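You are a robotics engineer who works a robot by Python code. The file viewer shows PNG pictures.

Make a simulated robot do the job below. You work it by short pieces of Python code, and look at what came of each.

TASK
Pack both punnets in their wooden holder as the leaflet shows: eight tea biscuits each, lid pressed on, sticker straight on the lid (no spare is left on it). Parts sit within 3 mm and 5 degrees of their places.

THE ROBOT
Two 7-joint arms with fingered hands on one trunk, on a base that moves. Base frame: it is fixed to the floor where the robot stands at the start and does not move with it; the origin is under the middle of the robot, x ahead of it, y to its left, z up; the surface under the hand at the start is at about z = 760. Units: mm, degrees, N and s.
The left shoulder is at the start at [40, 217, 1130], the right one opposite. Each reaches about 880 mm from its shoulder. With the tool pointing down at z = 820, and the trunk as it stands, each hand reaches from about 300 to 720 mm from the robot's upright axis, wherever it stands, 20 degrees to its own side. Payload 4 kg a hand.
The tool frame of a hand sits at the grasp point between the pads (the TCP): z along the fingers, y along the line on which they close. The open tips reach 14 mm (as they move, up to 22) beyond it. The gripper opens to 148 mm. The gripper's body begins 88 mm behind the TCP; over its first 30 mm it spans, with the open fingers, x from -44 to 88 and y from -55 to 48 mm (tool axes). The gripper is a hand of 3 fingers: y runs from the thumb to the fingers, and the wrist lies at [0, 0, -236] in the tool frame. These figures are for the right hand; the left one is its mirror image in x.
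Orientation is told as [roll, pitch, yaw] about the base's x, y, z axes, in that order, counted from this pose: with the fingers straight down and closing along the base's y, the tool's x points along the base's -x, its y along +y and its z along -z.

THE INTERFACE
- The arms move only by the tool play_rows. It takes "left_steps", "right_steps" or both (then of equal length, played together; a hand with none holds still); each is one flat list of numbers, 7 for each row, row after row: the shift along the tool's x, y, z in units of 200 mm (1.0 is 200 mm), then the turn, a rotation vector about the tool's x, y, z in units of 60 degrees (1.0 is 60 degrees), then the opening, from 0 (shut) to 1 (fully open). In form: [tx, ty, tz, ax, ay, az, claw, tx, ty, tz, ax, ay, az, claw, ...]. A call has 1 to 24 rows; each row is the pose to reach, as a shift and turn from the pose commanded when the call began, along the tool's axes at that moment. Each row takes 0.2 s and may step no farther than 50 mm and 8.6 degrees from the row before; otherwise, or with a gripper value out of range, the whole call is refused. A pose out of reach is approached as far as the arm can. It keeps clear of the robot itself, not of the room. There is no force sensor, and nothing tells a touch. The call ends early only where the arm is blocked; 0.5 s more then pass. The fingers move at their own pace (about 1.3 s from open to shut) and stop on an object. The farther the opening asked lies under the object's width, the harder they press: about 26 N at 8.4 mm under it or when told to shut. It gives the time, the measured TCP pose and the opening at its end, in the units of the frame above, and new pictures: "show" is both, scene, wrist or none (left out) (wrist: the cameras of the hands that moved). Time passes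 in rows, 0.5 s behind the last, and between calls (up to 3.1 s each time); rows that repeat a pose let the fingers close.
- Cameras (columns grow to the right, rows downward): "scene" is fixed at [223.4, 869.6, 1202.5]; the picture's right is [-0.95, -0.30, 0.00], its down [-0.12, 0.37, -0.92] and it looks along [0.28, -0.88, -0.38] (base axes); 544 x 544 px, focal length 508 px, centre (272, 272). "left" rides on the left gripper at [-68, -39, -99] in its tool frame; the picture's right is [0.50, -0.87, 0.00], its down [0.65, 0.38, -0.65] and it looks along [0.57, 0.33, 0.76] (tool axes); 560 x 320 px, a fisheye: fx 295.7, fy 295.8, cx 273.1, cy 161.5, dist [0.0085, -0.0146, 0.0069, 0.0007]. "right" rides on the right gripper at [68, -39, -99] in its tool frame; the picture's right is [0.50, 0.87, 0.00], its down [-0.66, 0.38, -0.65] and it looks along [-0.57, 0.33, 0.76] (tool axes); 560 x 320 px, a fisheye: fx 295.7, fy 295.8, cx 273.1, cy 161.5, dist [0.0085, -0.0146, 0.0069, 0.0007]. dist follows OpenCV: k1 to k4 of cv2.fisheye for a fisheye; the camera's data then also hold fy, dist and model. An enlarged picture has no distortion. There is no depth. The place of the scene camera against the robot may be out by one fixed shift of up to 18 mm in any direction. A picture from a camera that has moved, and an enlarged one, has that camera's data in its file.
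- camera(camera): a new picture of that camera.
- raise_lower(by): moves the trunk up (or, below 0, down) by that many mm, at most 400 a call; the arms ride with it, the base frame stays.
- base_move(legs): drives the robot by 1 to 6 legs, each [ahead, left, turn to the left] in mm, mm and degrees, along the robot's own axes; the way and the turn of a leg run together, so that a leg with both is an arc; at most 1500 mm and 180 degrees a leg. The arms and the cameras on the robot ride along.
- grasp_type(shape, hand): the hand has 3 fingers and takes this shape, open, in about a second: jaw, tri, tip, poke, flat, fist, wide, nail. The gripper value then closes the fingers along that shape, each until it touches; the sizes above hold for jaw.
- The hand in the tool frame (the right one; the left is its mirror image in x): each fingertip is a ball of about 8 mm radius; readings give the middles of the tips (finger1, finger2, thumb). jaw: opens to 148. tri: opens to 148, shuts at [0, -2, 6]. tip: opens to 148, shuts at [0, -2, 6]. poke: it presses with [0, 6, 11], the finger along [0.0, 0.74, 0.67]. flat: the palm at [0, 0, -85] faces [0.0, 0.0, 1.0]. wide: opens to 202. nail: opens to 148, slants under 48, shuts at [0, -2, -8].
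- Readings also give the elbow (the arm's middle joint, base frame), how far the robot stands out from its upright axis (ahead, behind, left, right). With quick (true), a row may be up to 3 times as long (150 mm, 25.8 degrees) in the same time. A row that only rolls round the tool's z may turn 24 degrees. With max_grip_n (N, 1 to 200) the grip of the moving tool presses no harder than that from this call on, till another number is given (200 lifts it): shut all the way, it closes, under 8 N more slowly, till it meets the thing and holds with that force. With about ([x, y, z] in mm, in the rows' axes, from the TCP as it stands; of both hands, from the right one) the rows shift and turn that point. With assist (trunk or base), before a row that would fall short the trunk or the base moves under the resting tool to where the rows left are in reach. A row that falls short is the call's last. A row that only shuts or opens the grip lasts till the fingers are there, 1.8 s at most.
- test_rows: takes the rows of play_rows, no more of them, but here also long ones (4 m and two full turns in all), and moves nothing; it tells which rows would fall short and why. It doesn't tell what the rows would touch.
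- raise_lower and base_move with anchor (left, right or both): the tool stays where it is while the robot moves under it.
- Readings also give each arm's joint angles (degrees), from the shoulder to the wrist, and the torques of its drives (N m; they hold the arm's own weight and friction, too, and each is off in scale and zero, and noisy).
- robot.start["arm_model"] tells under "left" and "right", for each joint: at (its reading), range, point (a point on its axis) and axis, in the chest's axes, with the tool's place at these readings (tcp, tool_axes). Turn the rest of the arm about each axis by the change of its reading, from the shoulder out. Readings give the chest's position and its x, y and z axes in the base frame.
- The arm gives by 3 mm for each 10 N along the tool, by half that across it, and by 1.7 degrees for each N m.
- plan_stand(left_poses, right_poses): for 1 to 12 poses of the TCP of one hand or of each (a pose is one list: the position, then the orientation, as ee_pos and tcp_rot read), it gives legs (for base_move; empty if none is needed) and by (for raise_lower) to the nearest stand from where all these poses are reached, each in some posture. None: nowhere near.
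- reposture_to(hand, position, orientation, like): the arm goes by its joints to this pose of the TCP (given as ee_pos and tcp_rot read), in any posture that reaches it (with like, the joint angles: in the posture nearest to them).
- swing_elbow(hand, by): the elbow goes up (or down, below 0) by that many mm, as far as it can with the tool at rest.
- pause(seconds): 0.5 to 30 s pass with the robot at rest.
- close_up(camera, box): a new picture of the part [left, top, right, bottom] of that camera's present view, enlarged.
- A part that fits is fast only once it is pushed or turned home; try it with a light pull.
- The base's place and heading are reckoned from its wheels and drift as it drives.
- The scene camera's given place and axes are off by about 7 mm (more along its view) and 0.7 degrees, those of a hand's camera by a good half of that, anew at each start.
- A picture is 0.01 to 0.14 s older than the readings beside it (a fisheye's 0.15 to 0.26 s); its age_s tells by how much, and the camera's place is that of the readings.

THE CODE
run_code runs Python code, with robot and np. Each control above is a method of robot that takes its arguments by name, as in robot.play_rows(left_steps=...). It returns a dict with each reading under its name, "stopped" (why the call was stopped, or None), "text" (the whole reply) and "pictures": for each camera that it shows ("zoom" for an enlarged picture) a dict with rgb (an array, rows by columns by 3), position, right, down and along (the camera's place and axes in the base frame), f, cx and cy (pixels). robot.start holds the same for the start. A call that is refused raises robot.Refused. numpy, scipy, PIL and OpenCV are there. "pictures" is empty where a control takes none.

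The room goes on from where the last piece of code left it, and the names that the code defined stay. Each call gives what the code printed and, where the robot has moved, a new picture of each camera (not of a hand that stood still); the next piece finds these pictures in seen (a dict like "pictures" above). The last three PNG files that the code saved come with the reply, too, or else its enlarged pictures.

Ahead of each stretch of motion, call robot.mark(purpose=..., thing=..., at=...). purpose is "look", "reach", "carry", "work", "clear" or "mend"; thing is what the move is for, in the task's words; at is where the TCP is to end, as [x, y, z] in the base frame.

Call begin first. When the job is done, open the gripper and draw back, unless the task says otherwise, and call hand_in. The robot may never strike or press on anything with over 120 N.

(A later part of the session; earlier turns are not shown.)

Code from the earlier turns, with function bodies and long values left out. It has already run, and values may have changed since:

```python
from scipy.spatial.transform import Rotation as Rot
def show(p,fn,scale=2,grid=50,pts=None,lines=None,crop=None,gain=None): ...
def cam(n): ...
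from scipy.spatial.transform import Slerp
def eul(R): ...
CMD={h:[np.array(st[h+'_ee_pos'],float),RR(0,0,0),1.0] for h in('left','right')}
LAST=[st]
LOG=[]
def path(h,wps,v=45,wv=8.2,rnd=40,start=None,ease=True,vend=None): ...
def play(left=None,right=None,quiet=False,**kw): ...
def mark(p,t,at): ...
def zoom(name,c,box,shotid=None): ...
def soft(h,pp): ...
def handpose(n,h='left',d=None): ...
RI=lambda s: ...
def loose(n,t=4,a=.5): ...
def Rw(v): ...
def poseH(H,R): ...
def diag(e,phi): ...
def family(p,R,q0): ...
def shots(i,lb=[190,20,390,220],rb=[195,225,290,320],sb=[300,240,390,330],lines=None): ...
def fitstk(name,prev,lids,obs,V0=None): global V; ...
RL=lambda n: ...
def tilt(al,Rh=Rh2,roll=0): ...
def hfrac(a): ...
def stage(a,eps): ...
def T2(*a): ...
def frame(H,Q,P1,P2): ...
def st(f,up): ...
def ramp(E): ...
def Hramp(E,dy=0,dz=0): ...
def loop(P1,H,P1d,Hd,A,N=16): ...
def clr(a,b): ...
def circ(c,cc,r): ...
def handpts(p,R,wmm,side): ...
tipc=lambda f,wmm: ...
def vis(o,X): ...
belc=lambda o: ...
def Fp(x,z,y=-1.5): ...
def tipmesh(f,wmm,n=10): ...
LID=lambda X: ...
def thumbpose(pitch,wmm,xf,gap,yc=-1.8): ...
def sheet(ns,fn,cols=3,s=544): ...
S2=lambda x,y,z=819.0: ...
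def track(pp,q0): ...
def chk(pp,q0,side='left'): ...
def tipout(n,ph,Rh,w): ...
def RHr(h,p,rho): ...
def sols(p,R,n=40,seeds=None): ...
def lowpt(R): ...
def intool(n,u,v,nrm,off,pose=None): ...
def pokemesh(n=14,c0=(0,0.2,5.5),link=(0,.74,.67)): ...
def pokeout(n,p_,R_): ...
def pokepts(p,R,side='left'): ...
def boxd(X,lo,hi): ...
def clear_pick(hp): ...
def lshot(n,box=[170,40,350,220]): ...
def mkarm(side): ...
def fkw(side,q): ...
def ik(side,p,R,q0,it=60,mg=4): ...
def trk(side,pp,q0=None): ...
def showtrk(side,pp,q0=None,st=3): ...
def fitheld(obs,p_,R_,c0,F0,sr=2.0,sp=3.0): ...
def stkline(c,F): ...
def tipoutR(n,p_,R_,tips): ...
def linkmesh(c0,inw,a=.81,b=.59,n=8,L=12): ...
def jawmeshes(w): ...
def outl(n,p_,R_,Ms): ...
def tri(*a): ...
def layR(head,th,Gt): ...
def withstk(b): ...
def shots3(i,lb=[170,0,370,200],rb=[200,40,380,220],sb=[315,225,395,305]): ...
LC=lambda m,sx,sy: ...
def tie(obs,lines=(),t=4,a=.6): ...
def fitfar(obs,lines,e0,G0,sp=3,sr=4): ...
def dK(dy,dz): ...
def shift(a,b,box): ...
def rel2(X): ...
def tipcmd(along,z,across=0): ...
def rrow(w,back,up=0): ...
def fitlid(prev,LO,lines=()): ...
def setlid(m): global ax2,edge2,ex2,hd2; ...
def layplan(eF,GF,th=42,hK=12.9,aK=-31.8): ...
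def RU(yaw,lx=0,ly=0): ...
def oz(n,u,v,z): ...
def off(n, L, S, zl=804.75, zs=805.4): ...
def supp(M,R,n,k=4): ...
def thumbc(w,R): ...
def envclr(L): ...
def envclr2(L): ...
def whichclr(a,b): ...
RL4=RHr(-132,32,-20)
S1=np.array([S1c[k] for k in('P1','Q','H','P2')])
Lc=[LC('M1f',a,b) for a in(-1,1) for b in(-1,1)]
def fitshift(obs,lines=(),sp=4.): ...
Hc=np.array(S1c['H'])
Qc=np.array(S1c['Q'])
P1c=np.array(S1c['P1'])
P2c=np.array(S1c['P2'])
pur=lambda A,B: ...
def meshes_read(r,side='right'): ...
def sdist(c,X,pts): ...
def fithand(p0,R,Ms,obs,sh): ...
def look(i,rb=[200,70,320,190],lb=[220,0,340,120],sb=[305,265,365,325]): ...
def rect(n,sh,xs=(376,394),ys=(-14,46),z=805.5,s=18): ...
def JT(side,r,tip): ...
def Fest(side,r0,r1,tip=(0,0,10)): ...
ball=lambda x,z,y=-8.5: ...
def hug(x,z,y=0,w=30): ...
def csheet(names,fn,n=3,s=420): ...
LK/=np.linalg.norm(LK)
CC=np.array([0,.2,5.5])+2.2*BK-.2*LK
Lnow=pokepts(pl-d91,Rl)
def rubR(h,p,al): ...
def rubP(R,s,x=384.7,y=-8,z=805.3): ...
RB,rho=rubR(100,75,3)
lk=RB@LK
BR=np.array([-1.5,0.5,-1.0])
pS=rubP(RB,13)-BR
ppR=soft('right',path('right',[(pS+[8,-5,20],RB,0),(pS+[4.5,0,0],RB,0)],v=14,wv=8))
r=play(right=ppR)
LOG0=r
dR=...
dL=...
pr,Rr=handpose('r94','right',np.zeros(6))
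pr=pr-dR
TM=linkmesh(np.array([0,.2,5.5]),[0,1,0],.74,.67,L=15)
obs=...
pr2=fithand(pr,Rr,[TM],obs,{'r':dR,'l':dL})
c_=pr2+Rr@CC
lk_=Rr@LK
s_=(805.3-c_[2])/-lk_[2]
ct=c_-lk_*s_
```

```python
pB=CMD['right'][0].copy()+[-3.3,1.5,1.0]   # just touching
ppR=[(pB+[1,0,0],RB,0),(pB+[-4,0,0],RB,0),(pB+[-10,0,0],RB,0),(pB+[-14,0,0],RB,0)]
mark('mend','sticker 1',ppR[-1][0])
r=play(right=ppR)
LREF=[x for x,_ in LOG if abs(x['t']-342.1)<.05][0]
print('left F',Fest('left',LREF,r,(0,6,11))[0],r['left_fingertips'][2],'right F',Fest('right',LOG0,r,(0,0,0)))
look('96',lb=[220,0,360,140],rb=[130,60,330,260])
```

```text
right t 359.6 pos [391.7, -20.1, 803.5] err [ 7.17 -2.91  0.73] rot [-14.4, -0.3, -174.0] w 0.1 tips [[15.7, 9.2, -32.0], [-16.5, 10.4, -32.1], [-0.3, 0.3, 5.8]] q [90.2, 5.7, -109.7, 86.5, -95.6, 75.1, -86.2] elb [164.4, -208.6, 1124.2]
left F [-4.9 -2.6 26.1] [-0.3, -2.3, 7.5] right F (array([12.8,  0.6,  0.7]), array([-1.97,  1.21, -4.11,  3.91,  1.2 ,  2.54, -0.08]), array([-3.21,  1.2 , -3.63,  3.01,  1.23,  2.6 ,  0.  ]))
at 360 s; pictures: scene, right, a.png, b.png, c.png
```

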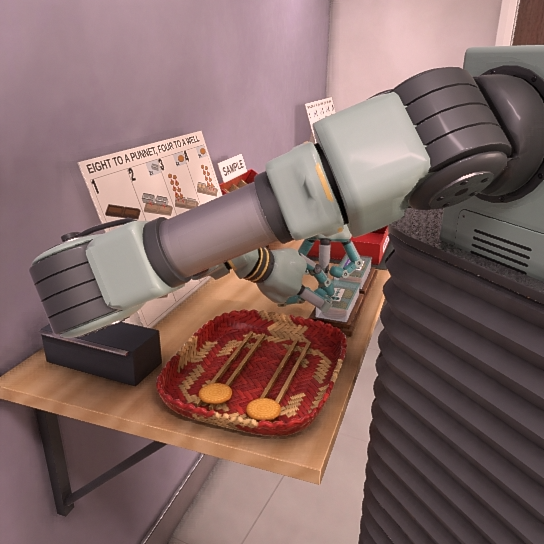

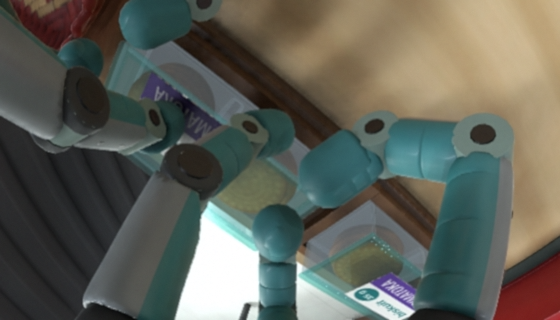

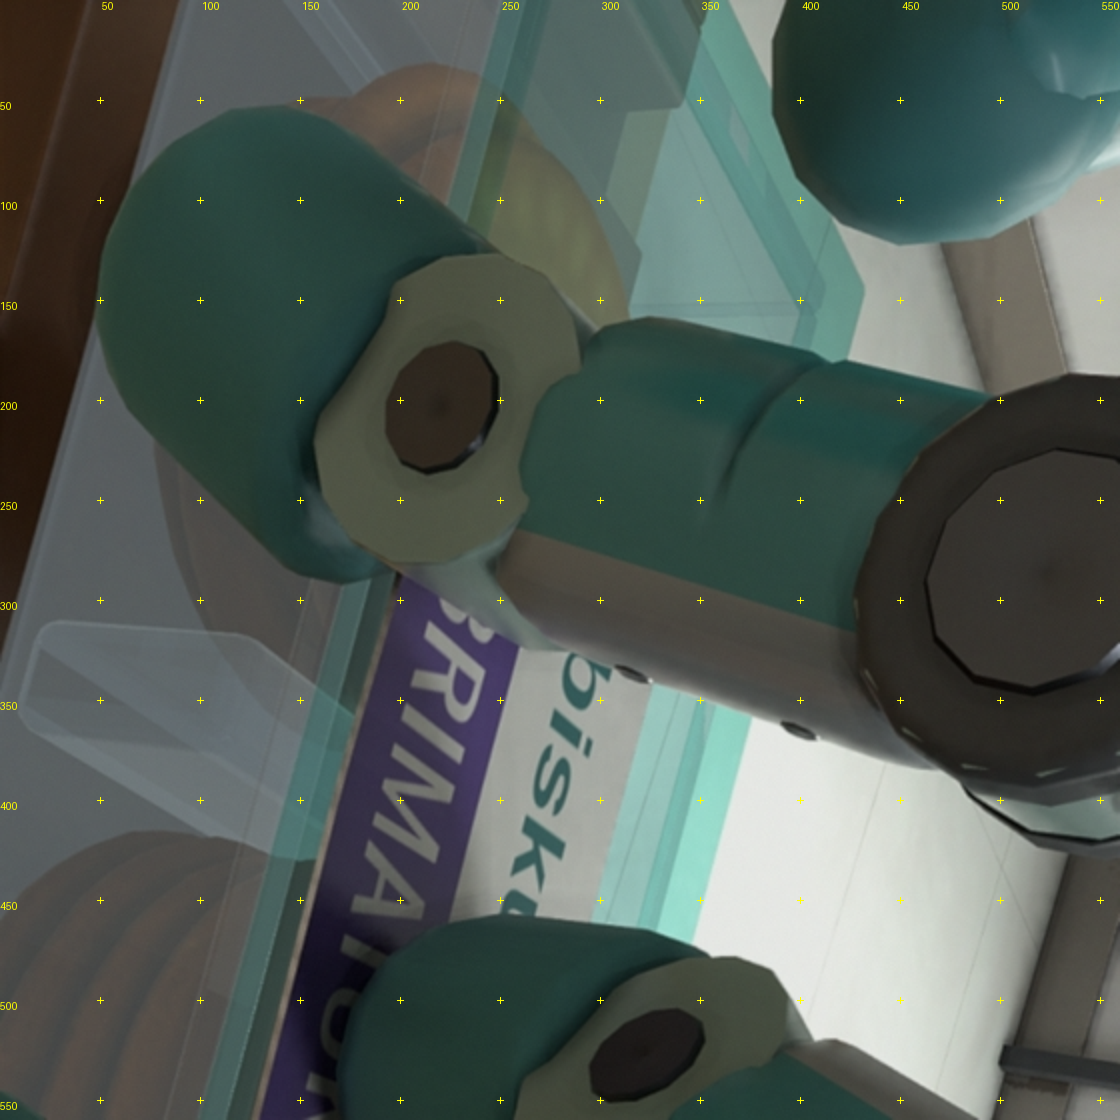

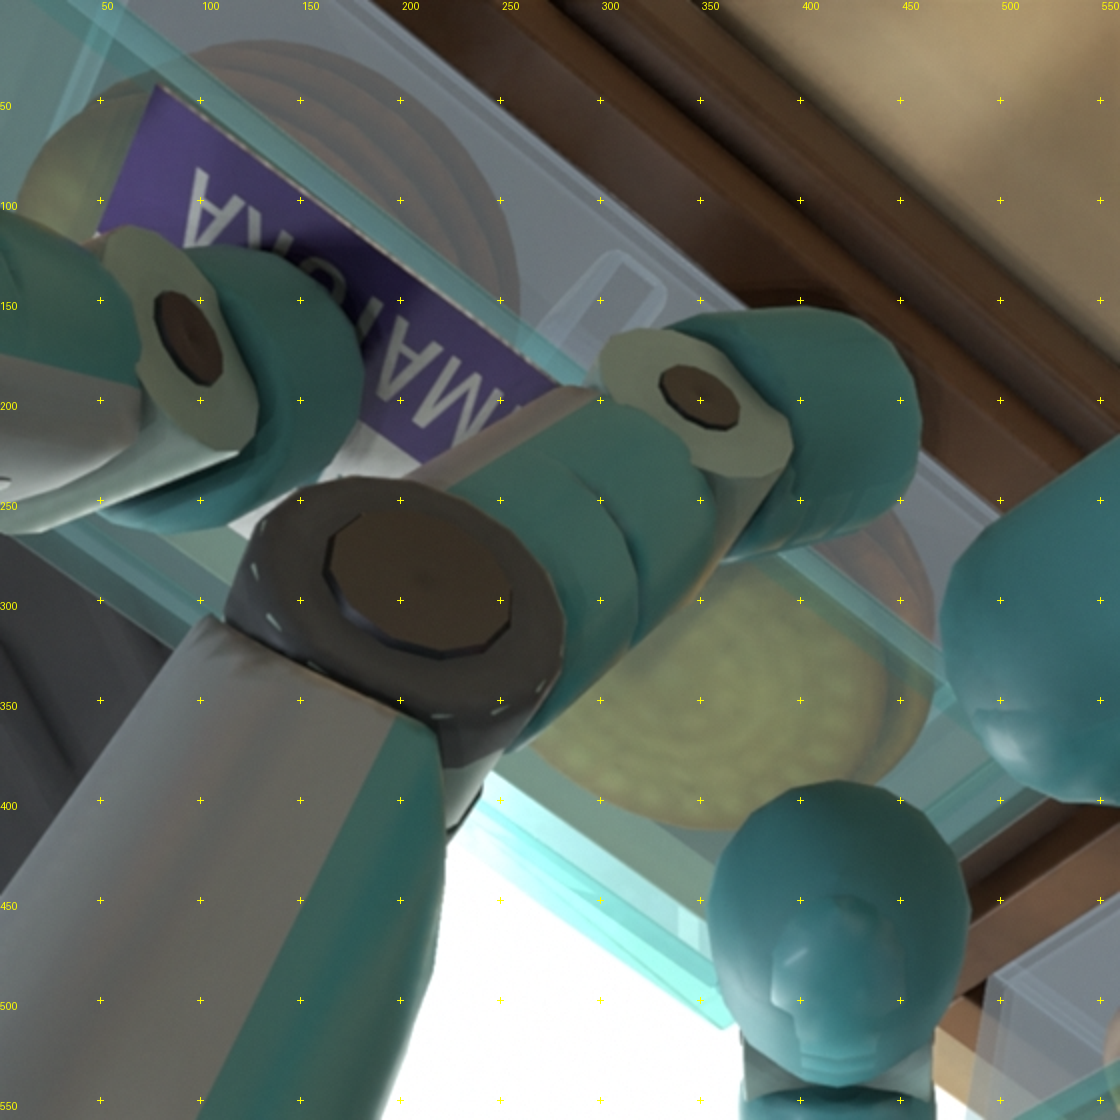

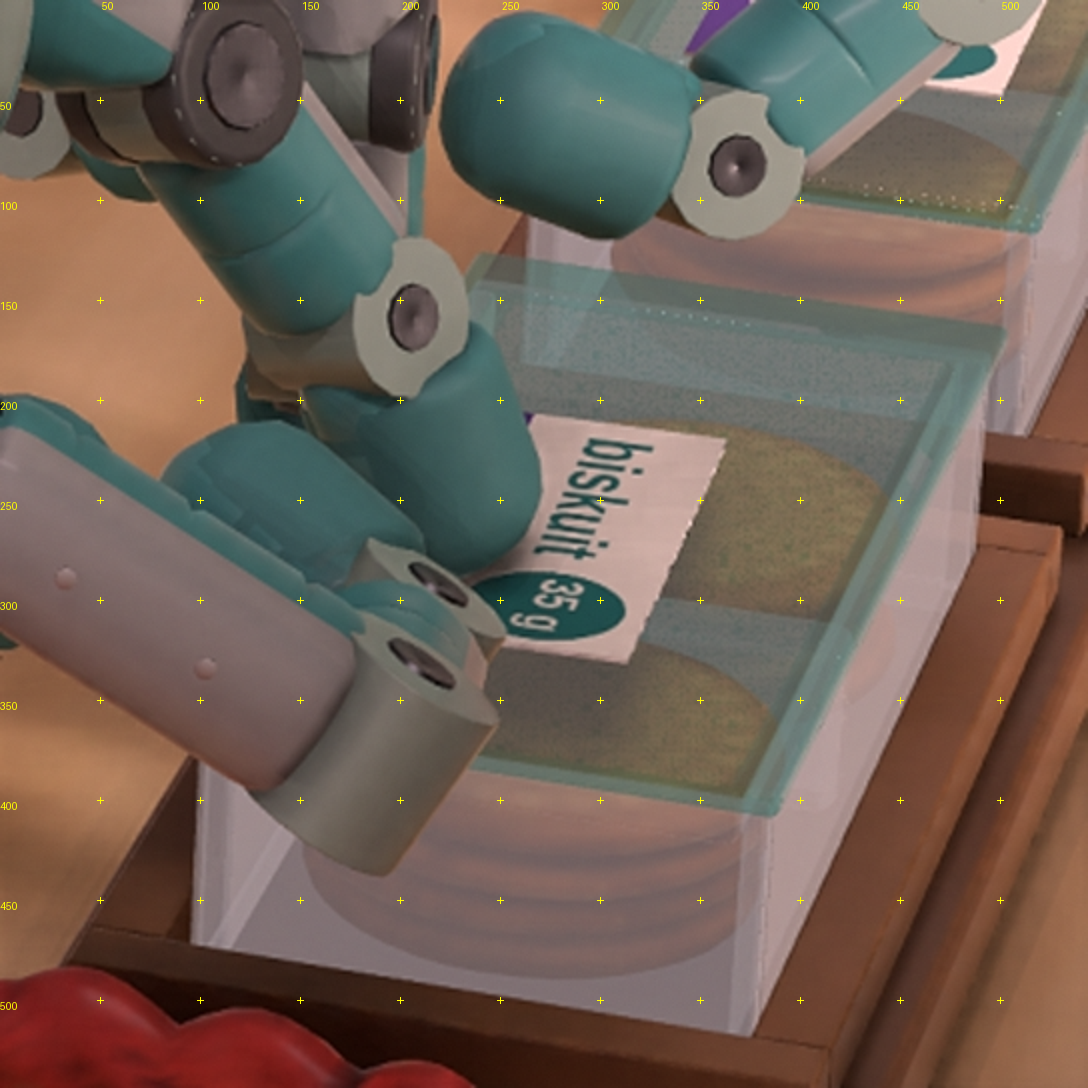

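```python
zoom('r97','right',[190,150,330,290]); show(cam('r97'),'a.png',scale=2,grid=50)
dL=fitshift([],[('l96',Hc,Qc,402,577),('l96',Hc,Qc,261,1115),('l96',P1c,P2c,590,922),('l96',P1c,P2c,652,686),('l96',pur(Hc,P2c),pur(Qc,P1c),521,648),('l96',pur(Hc,P2c),pur(Qc,P1c),448,922)]); dL[1]=-2.3
dR=fitshift([('r96',Qc,158,87),('r96',pur(Qc,P1c),97,231),('r96',LC('M1f',-1,-1),724,1030)],[('r96',Hc,Qc,556,386)])
pr,Rr=handpose('r96','right',np.zeros(6)); pr=pr-dR; print(pr,eul(Rr))
obs=[('l96',0,[(96,315),(130,180),(230,110),(290,106),(465,222),(130,410),(290,565)]),('r96',0,[(805,307),(890,348),(921,430),(900,498),(835,535),(735,312)])]
pr3=fithand(pr,Rr,[TM],obs,{'r':dR,'l':dL})
c_=pr3+Rr@CC; lk_=Rr@LK; s_=(805.3-c_[2])/-lk_[2]; ct=c_-lk_*s_
print('c',c_,'s',s_,'axis at sticker level',ct,'axis to edge',ct[0]-384.7,'ball',pr3+Rr@[0,.2,5.8],'moved',pr3-pr2, lk_)
```

```text
shift [ 0.78  0.01 -0.28] res mm [-0.27  0.25 -0.1   0.16 -0.14  0.22]
shift [ 0.76 -1.26  1.21] res mm [-0.15 -0.06  0.07  0.35 -0.18  0.04 -0.45]
[387.9  -18.18 802.4 ] [ -14.72   -0.61 -174.5 ]
dx [ 2.71  0.24 -1.46] res [ 0.9  0.7  0.3  1.   1.7  1.6  0.3  0.6 -2.2 -1.4  0.1 -0.1 -0.1]
c [390.24 -14.8  794.53] s 12.859558347378512 axis at sticker level [389.68  -7.8  805.3 ] axis to edge 4.9817865204075815 ball [390.43 -16.67 795.28] moved [-8.88  1.27  0.02] [ 0.04 -0.54 -0.84]
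at 360 s; pictures: a.png
```

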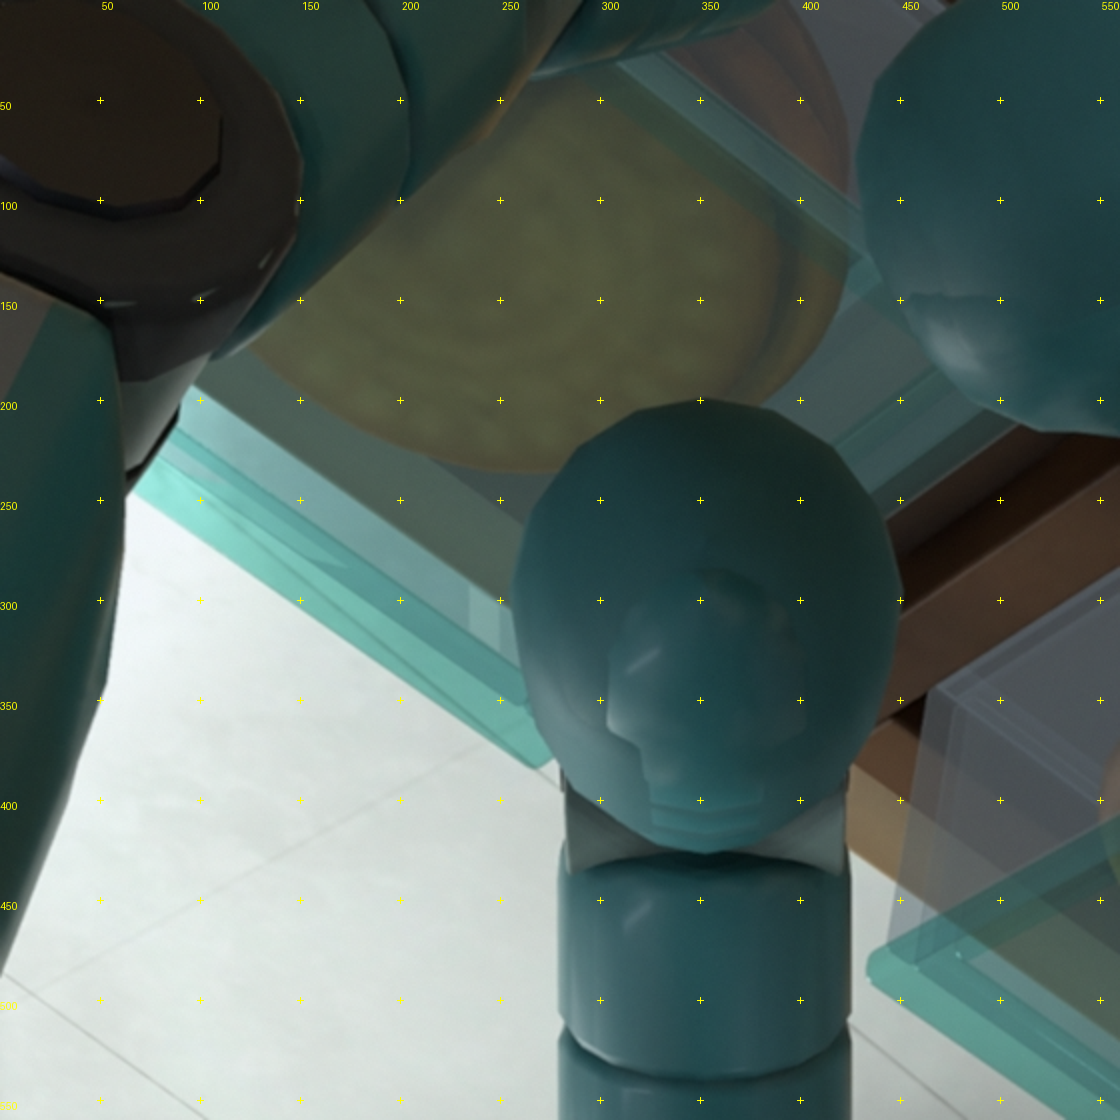

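```python
ballT=np.array([0,.2,5.8])
b_free=np.array([384.4+7.9-1.2,-16.55,795.9]); c_free=pB+[-6.2,0,0]          # ball on the wall, unloaded
BRb=b_free-(c_free+RB@ballT); print('bias',BRb)
RC,rho=rubR(100,64,3)
def bcmd(x,y,z,R=None): R=RC if R is None else R; return (np.array([384.4+x,y,804.6+z])-R@ballT-BRb,R,0)
mid=Slerp([0,1],Rot.from_matrix([RB,RC]))
ppR=[(pB+[-7,0,0],RB,0),(pB+[-2.5,1,1],RB,0),bcmd(11,-12,-3.5,mid(.5).as_matrix()),bcmd(10.5,-8.5,0.3),bcmd(9,-8.5,0.4),bcmd(4,-8.5,0.4),bcmd(-2,-8.5,0.4)]
print([int(clr(Lnow,pokepts(y[0]+BRb,y[1],'right'))) for y in ppR+[bcmd(-2,-6,9)]],[int(envclr2(pokepts(y[0]+BRb,y[1],'right')[12:])) for y in ppR])
pl0=CMD['left'][0].copy(); ppL=[(pl0+[0,-1.5,-1],RL4,0),(pl0+[0,-3,-2],RL4,0)]
mark('mend','sticker 1',ppR[-1][0])
r=play(left=ppL,right=ppR)
print('left F',Fest('left',LREF,r,(0,6,11))[0],r['left_fingertips'][2],'right F',Fest('right',LOG0,r,(0,0,6)))
look('98',lb=[220,0,360,140],rb=[150,40,350,240])
```

```text
bias [-0.99 -0.65 -1.22]
[6, 6, 8, 10, 10, 9, 9, 7] [2, 3, 5, 6, 6, 6, 6]
left t 361.7 pos [378.5, 30.2, 816.3] err [-0.1 -1.9 16.3] rot [-58.2, 16.5, -32.0] w 0.0 tips [[-17.0, 9.0, -32.8], [16.1, 9.3, -32.6], [0.2, -0.3, 6.0]] q [45.6, 57.1, -70.9, 115.7, -82.9, 43.4, -50.1] elb [534.4, 457.1, 979.4]
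right t 361.7 pos [392.0, -12.7, 812.3] err [ 8.2  -2.52  0.78] rot [-25.7, 0.4, -171.5] w 0.1 tips [[15.7, 9.2, -32.0], [-16.5, 10.4, -32.1], [0.7, 0.8, 5.0]] q [86.4, 8.2, -105.2, 81.2, -87.1, 77.9, -100.4] elb [153.7, -215.6, 1100.9]
left F [-5.3  1.  32.9] [0.2, -0.3, 6.0] right F (array([18. , -0.5, -0.7]), array([-2.53,  1.1 , -5.08,  5.02,  1.49,  3.7 , -0.08]), array([-4.13,  1.13, -4.33,  4.4 ,  1.47,  3.77,  0.  ]))
at 362 s; pictures: scene, right, a.png, b.png, c.png
```

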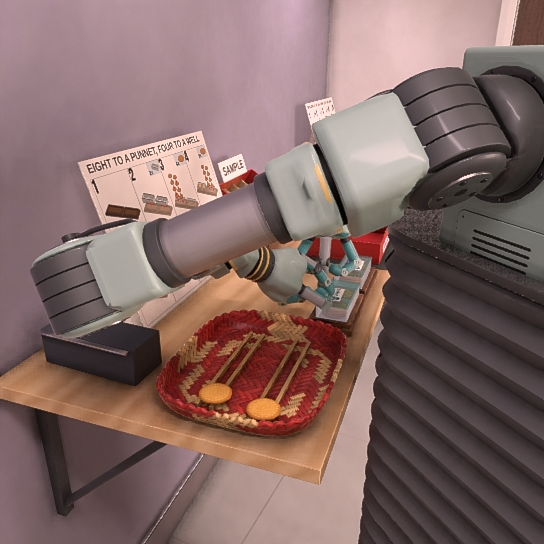

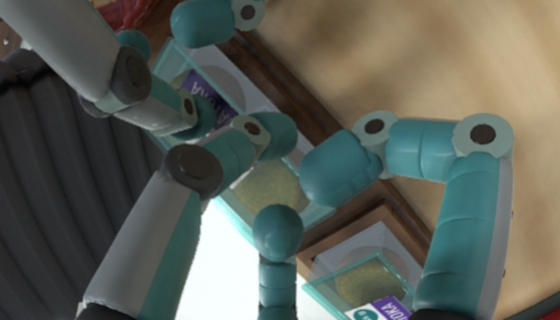

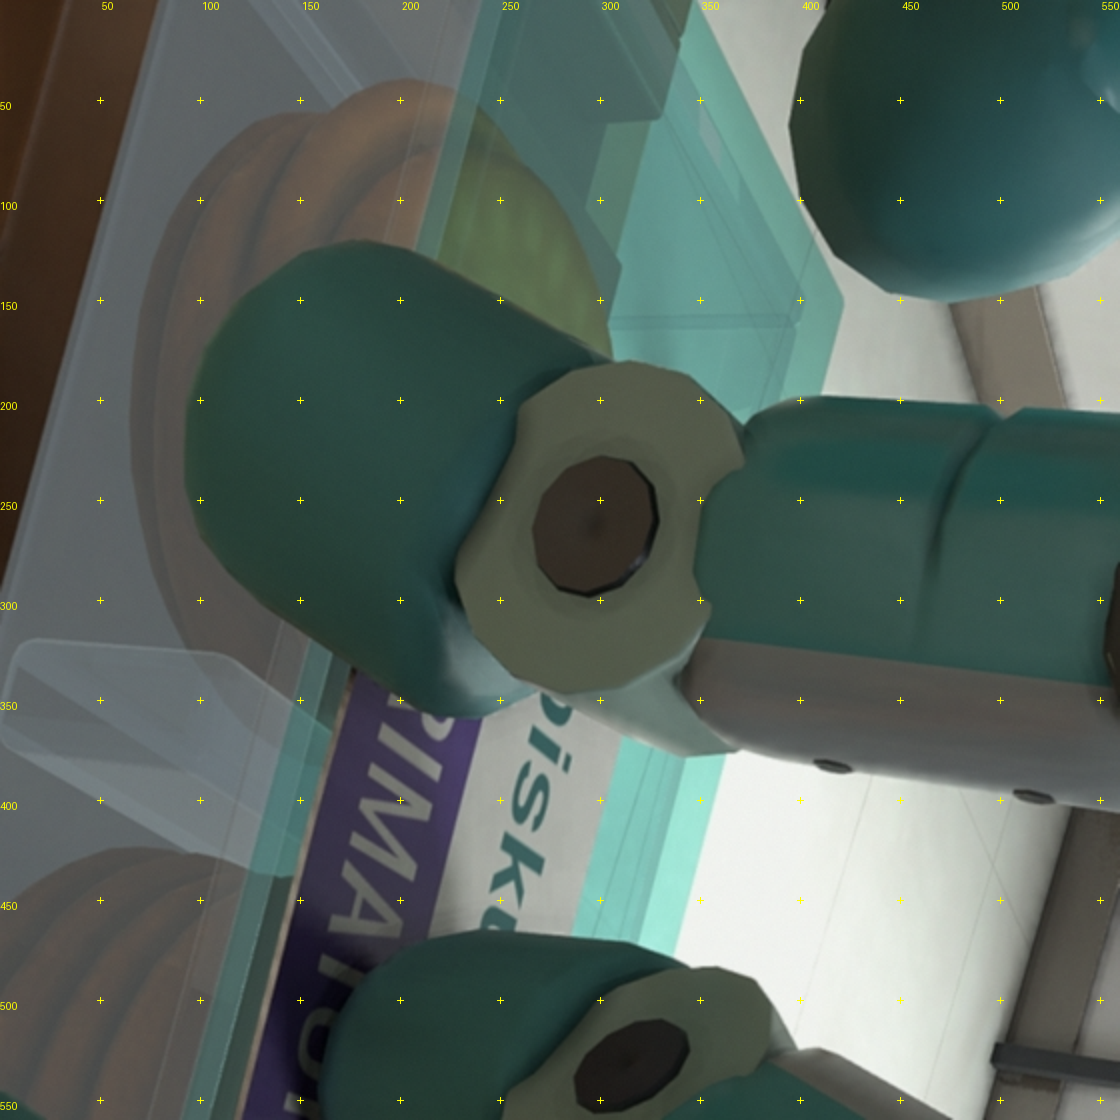

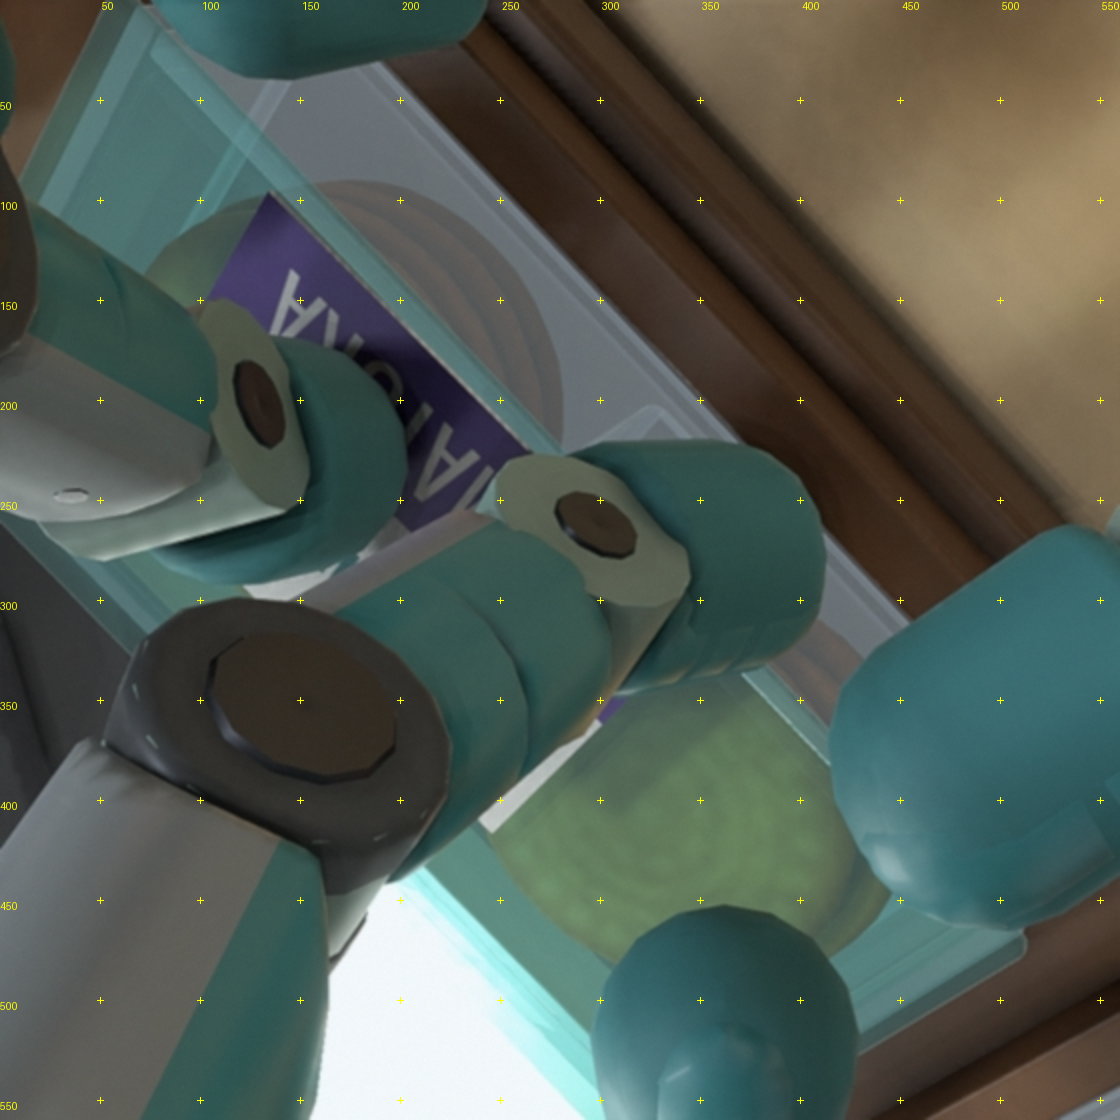

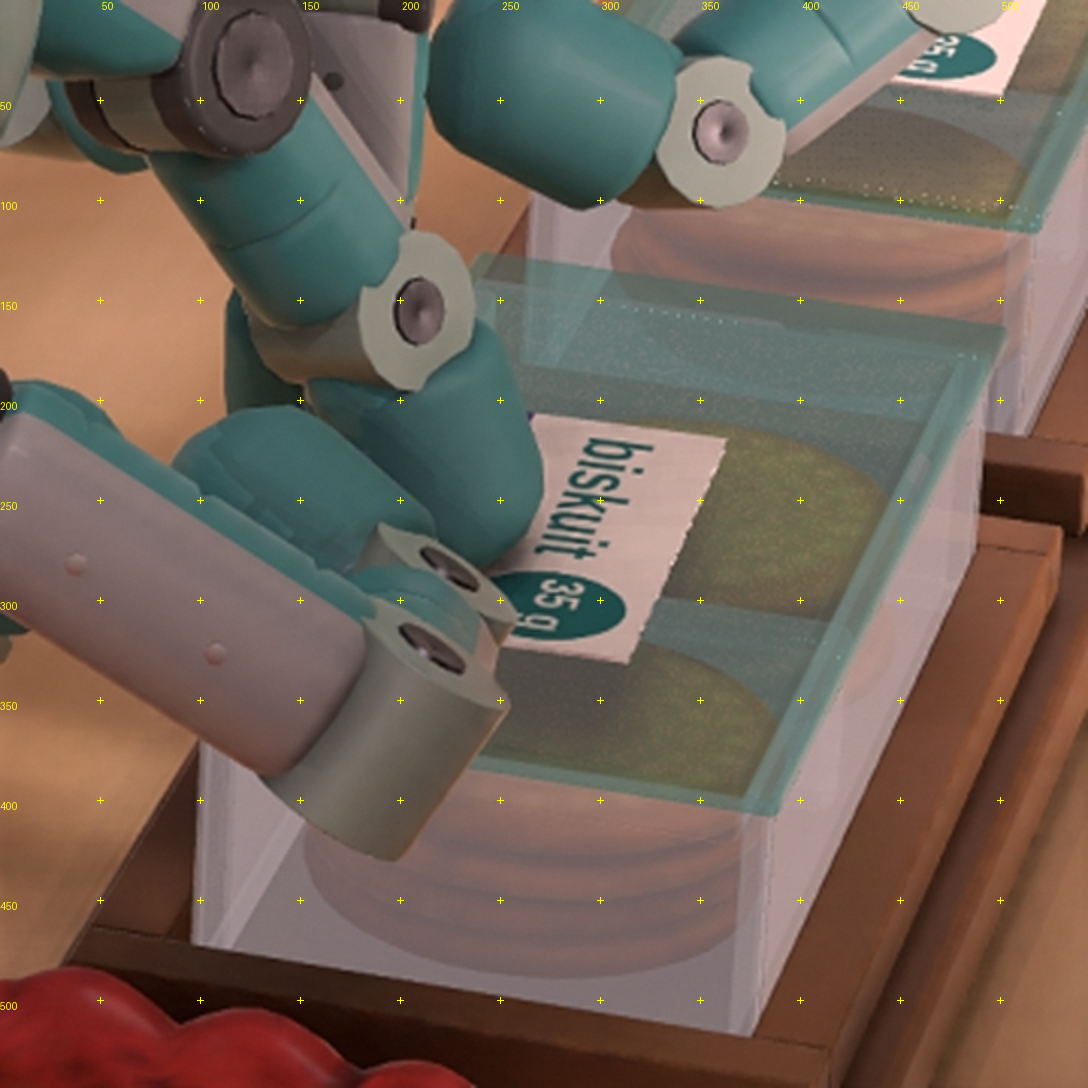

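```python
dL=fitshift([],[('l98',Hc,Qc,358,675),('l98',Hc,Qc,246,1115),('l98',P1c,P2c,572,932),('l98',P1c,P2c,621,740),('l98',pur(Hc,P2c),pur(Qc,P1c),482,720),('l98',pur(Hc,P2c),pur(Qc,P1c),428,935)]); dL[1]=-2.3
dR=fitshift([('r98',Qc,270,194),('r98',P2c,491,832),('r98',pur(Hc,P2c),602,724),('r98',LC('M1f',1,-1),1022,957)],[('r98',Hc,Qc,528,450)])
pr,Rr=handpose('r98','right',np.zeros(6)); pr=pr-dR; print(pr,eul(Rr))
obs=[('l98',0,[(184,460),(205,350),(280,262),(360,240),(600,352),(270,608),(430,710)]),('r98',0,[(720,439),(797,478),(826,565),(808,632),(765,668),(620,441)])]
pr4=fithand(pr,Rr,[TM],obs,{'r':dR,'l':dL})
print('ball',pr4+Rr@ballT,'by right cam only',pr+Rr@(ballT+(pr3-handpose('r96','right',np.zeros(6))[0]+[0.76,-1.26,1.21])@handpose('r96','right',np.zeros(6))[1]))
```

```text
shift [ 0.74  0.01 -0.88] res mm [-0.2   0.08 -0.    0.14  0.08  0.17]
shift [ 0.1  -1.86  1.27] res mm [-0.17 -0.35  0.45  0.31  0.33  0.13 -0.61 -0.04 -0.04]
[387.97 -10.25 811.31] [ -25.94    0.06 -171.81]
dx [ 3.42 -1.3  -0.44] res [-0.1  0.   1.1  2.   0.4  1.1  1.8  0.3 -1.5 -1.8  0.2  1.4  0.9]
ball [391.06  -9.22 805.56] by right cam only [390.31  -7.27 804.6 ]
at 362 s; pictures: none, as the robot has not moved
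```

```python
ppR=[bcmd(-2,-8.0,2.8),bcmd(-2,-7.5,5),bcmd(-2,-7,7),bcmd(-2,-6.5,8.7),bcmd(-2,-6,10.2),bcmd(-1.5,-6,11.2)]
mark('mend','sticker 1',ppR[-1][0])
r=play(right=ppR)
print('left F',Fest('left',LREF,r,(0,6,11))[0],r['left_fingertips'][2],'right F',Fest('right',LOG0,r,(0,0,6)))
look('99',lb=[220,0,360,140],rb=[150,40,350,240])
```

```text
right t 363.6 pos [383.2, -11.4, 825.3] err [-1.1  -3.72  2.98] rot [-26.1, -0.2, -171.2] w 0.1 tips [[15.7, 9.2, -32.0], [-16.5, 10.4, -32.1], [-0.5, -2.4, 6.0]] q [87.7, 8.6, -104.8, 82.3, -86.4, 79.5, -100.3] elb [150.7, -220.7, 1108.1]
left F [-0.6 -0.3 30.3] [0.2, -0.3, 6.0] right F (array([ 2.3, -2.9,  6.9]), array([-2.68, -1.95, -2.96,  1.16,  0.11,  0.35, -0.04]), array([-3.78, -1.21, -2.38,  1.29,  0.08,  0.36,  0.  ]))
at 364 s; pictures: scene, right, a.png, b.png, c.png
```

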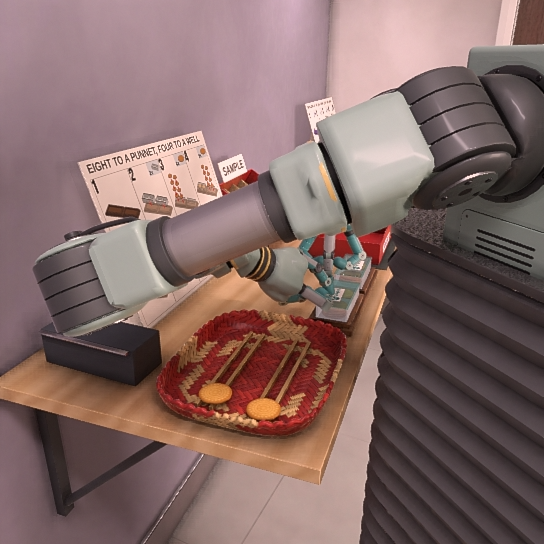

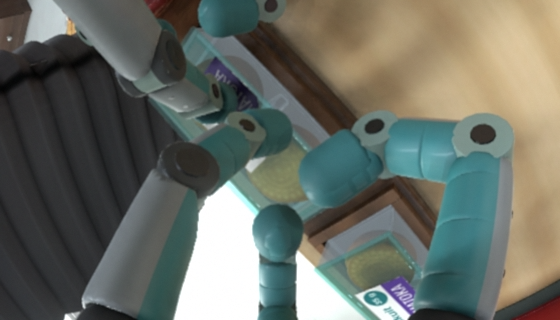

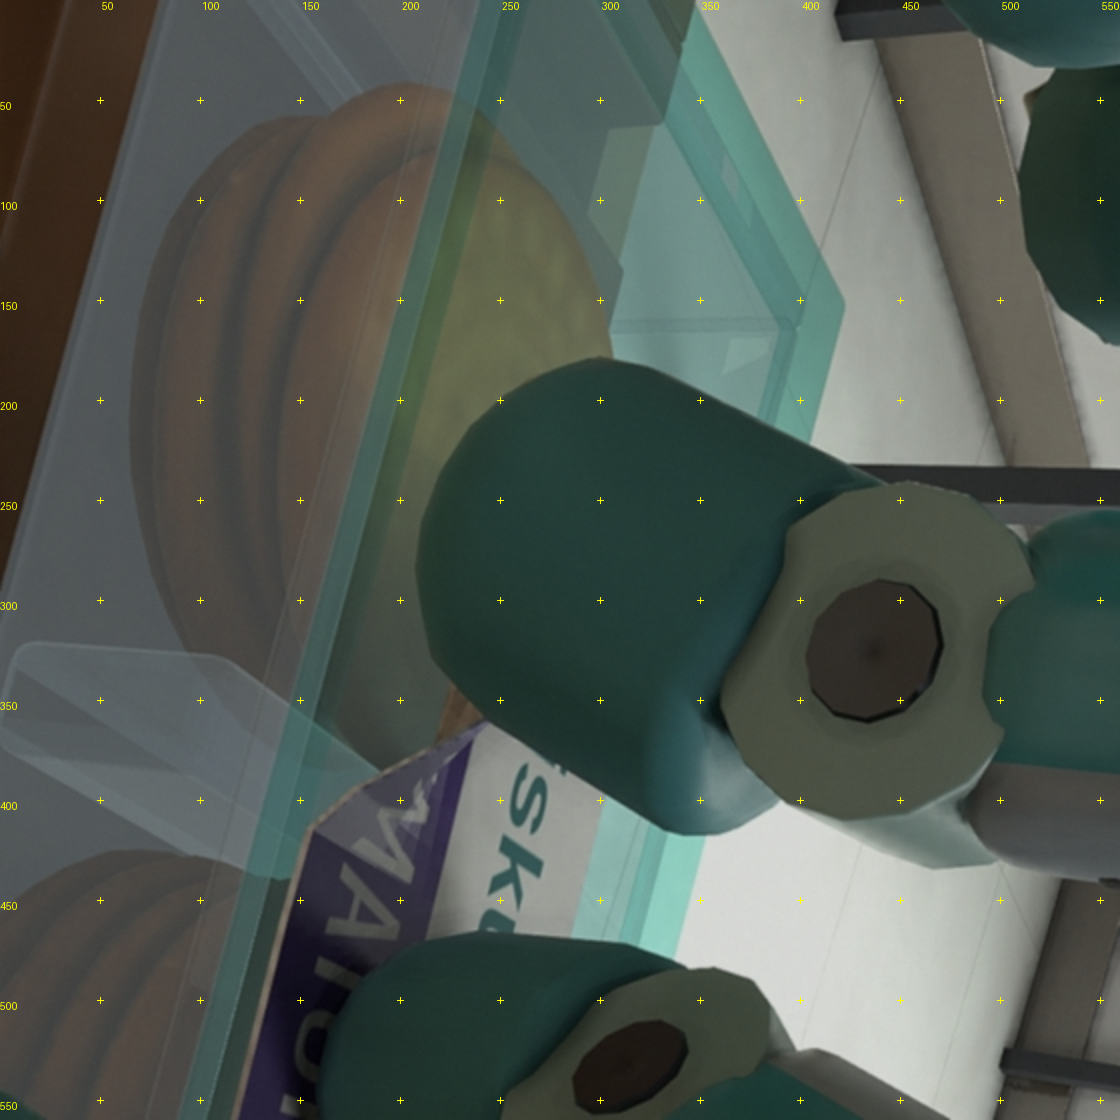

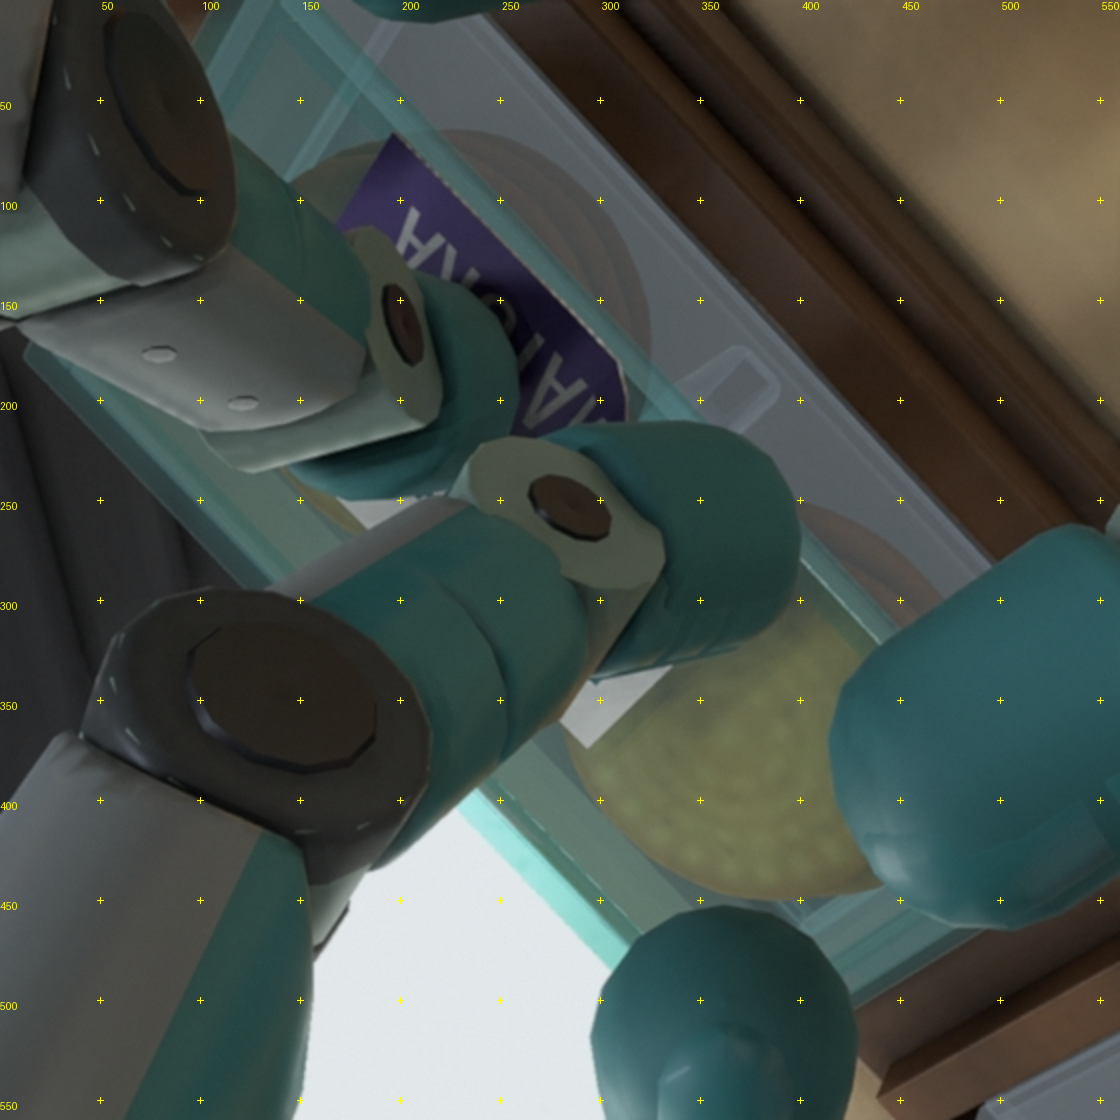

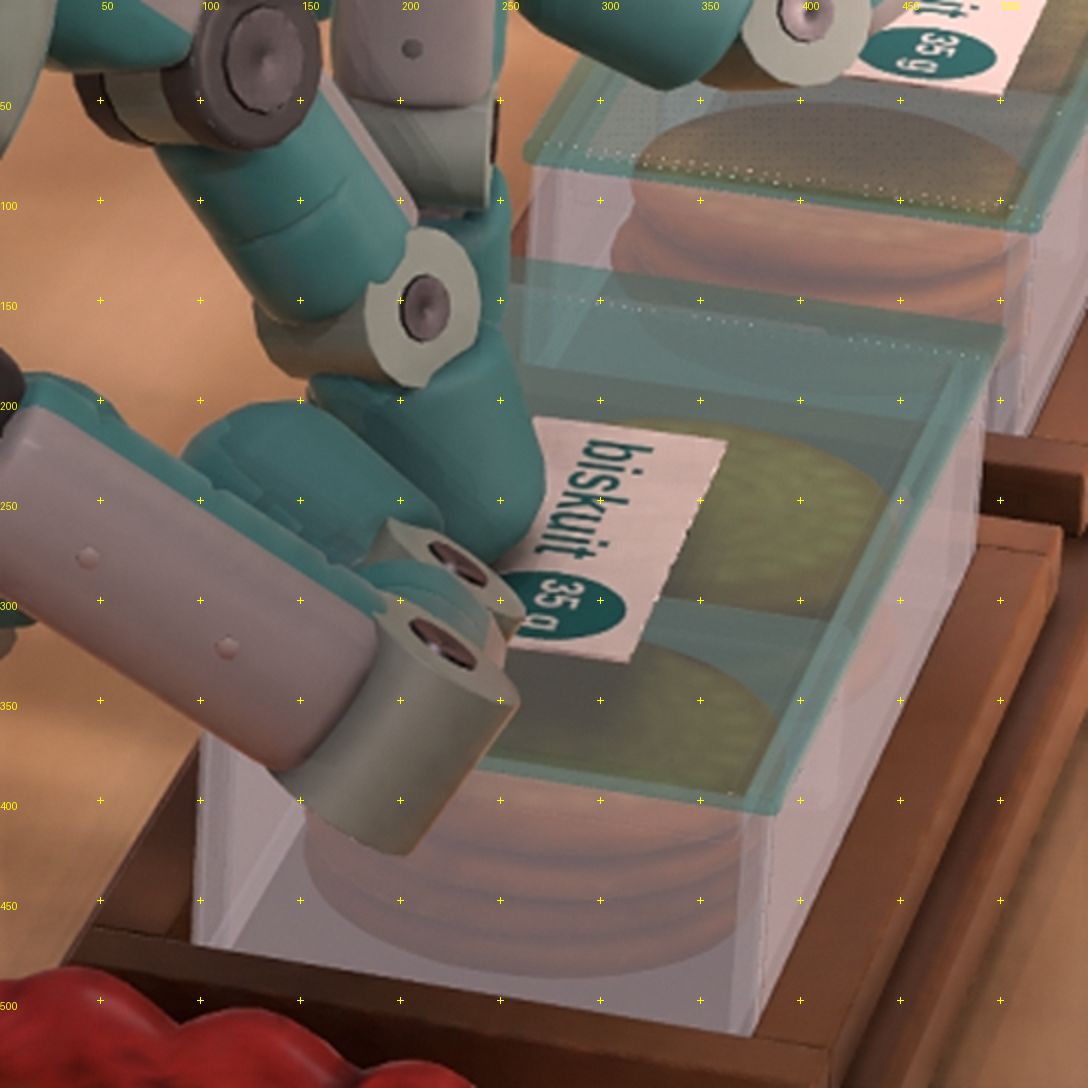

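```python
zoom('l100','left',[245,70,305,130]); zoom('s100','scene',[318,270,348,300]); zoom('r100','right',[230,80,310,170])
dL=fitshift([],[('l99',Hc,Qc,312,830),('l99',Hc,Qc,241,1115),('l99',P1c,P2c,572,932),('l99',P1c,P2c,602,812),('l99',pur(Hc,P2c),pur(Qc,P1c),475,755),('l99',pur(Hc,P2c),pur(Qc,P1c),428,935)]); dL[1]=-2.3
dR=fitshift([('r99',Qc,394,134),('r99',P2c,588,747),('r99',LC('M1f',-1,1),23,355)],[('r99',Hc,Qc,612,357)])
pr,Rr=handpose('r99','right',np.zeros(6)); pr=pr-dR
TM2=linkmesh(np.array([0,-2.2,6.3]),[0,1,0],.68,.73,L=15)
obs=[('l99',0,[(416,565),(440,460),(520,385),(600,357),(850,462),(480,715),(660,827)]),('r99',0,[(690,421),(772,462),(801,540),(785,603),(740,643),(590,425)])]
pr5=fithand(pr,Rr,[TM2],obs,{'r':dR,'l':dL}); print('ball',pr5+Rr@[0,-2.2,6.3])
def flap(phi,y): 
    b=Hc+(Qc-Hc)*(y+10.6)/54.3; return b+[-12+12*np.cos(np.radians(phi)),0,12*np.sin(np.radians(phi))]
arcs=[[flap(a,y)+dL for a in range(0,121,15)] for y in(-1.6,7.4,16.4)]
show(cam('l100'),'a.png',lines=arcs,pts=np.concatenate(arcs)); show(cam('s100'),'b.png'); show(cam('r100'),'c.png')
```

```text
shift [ 0.03 -0.   -1.61] res mm [ 0.    0.05 -0.06 -0.04 -0.16  0.02]
shift [-1.78 -2.58  1.99] res mm [-0.48 -0.26 -0.08  0.4   0.53 -0.1  -0.02]
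dx [ 4.   -1.    0.04] res [-0.7  1.4  1.6  3.8 -0.6 -1.4  2.7 -0.9 -2.4 -1.9 -1.  -0.1  1.5]
ball [386.21  -5.93 820.15]
at 364 s; pictures: a.png, b.png, c.png
```

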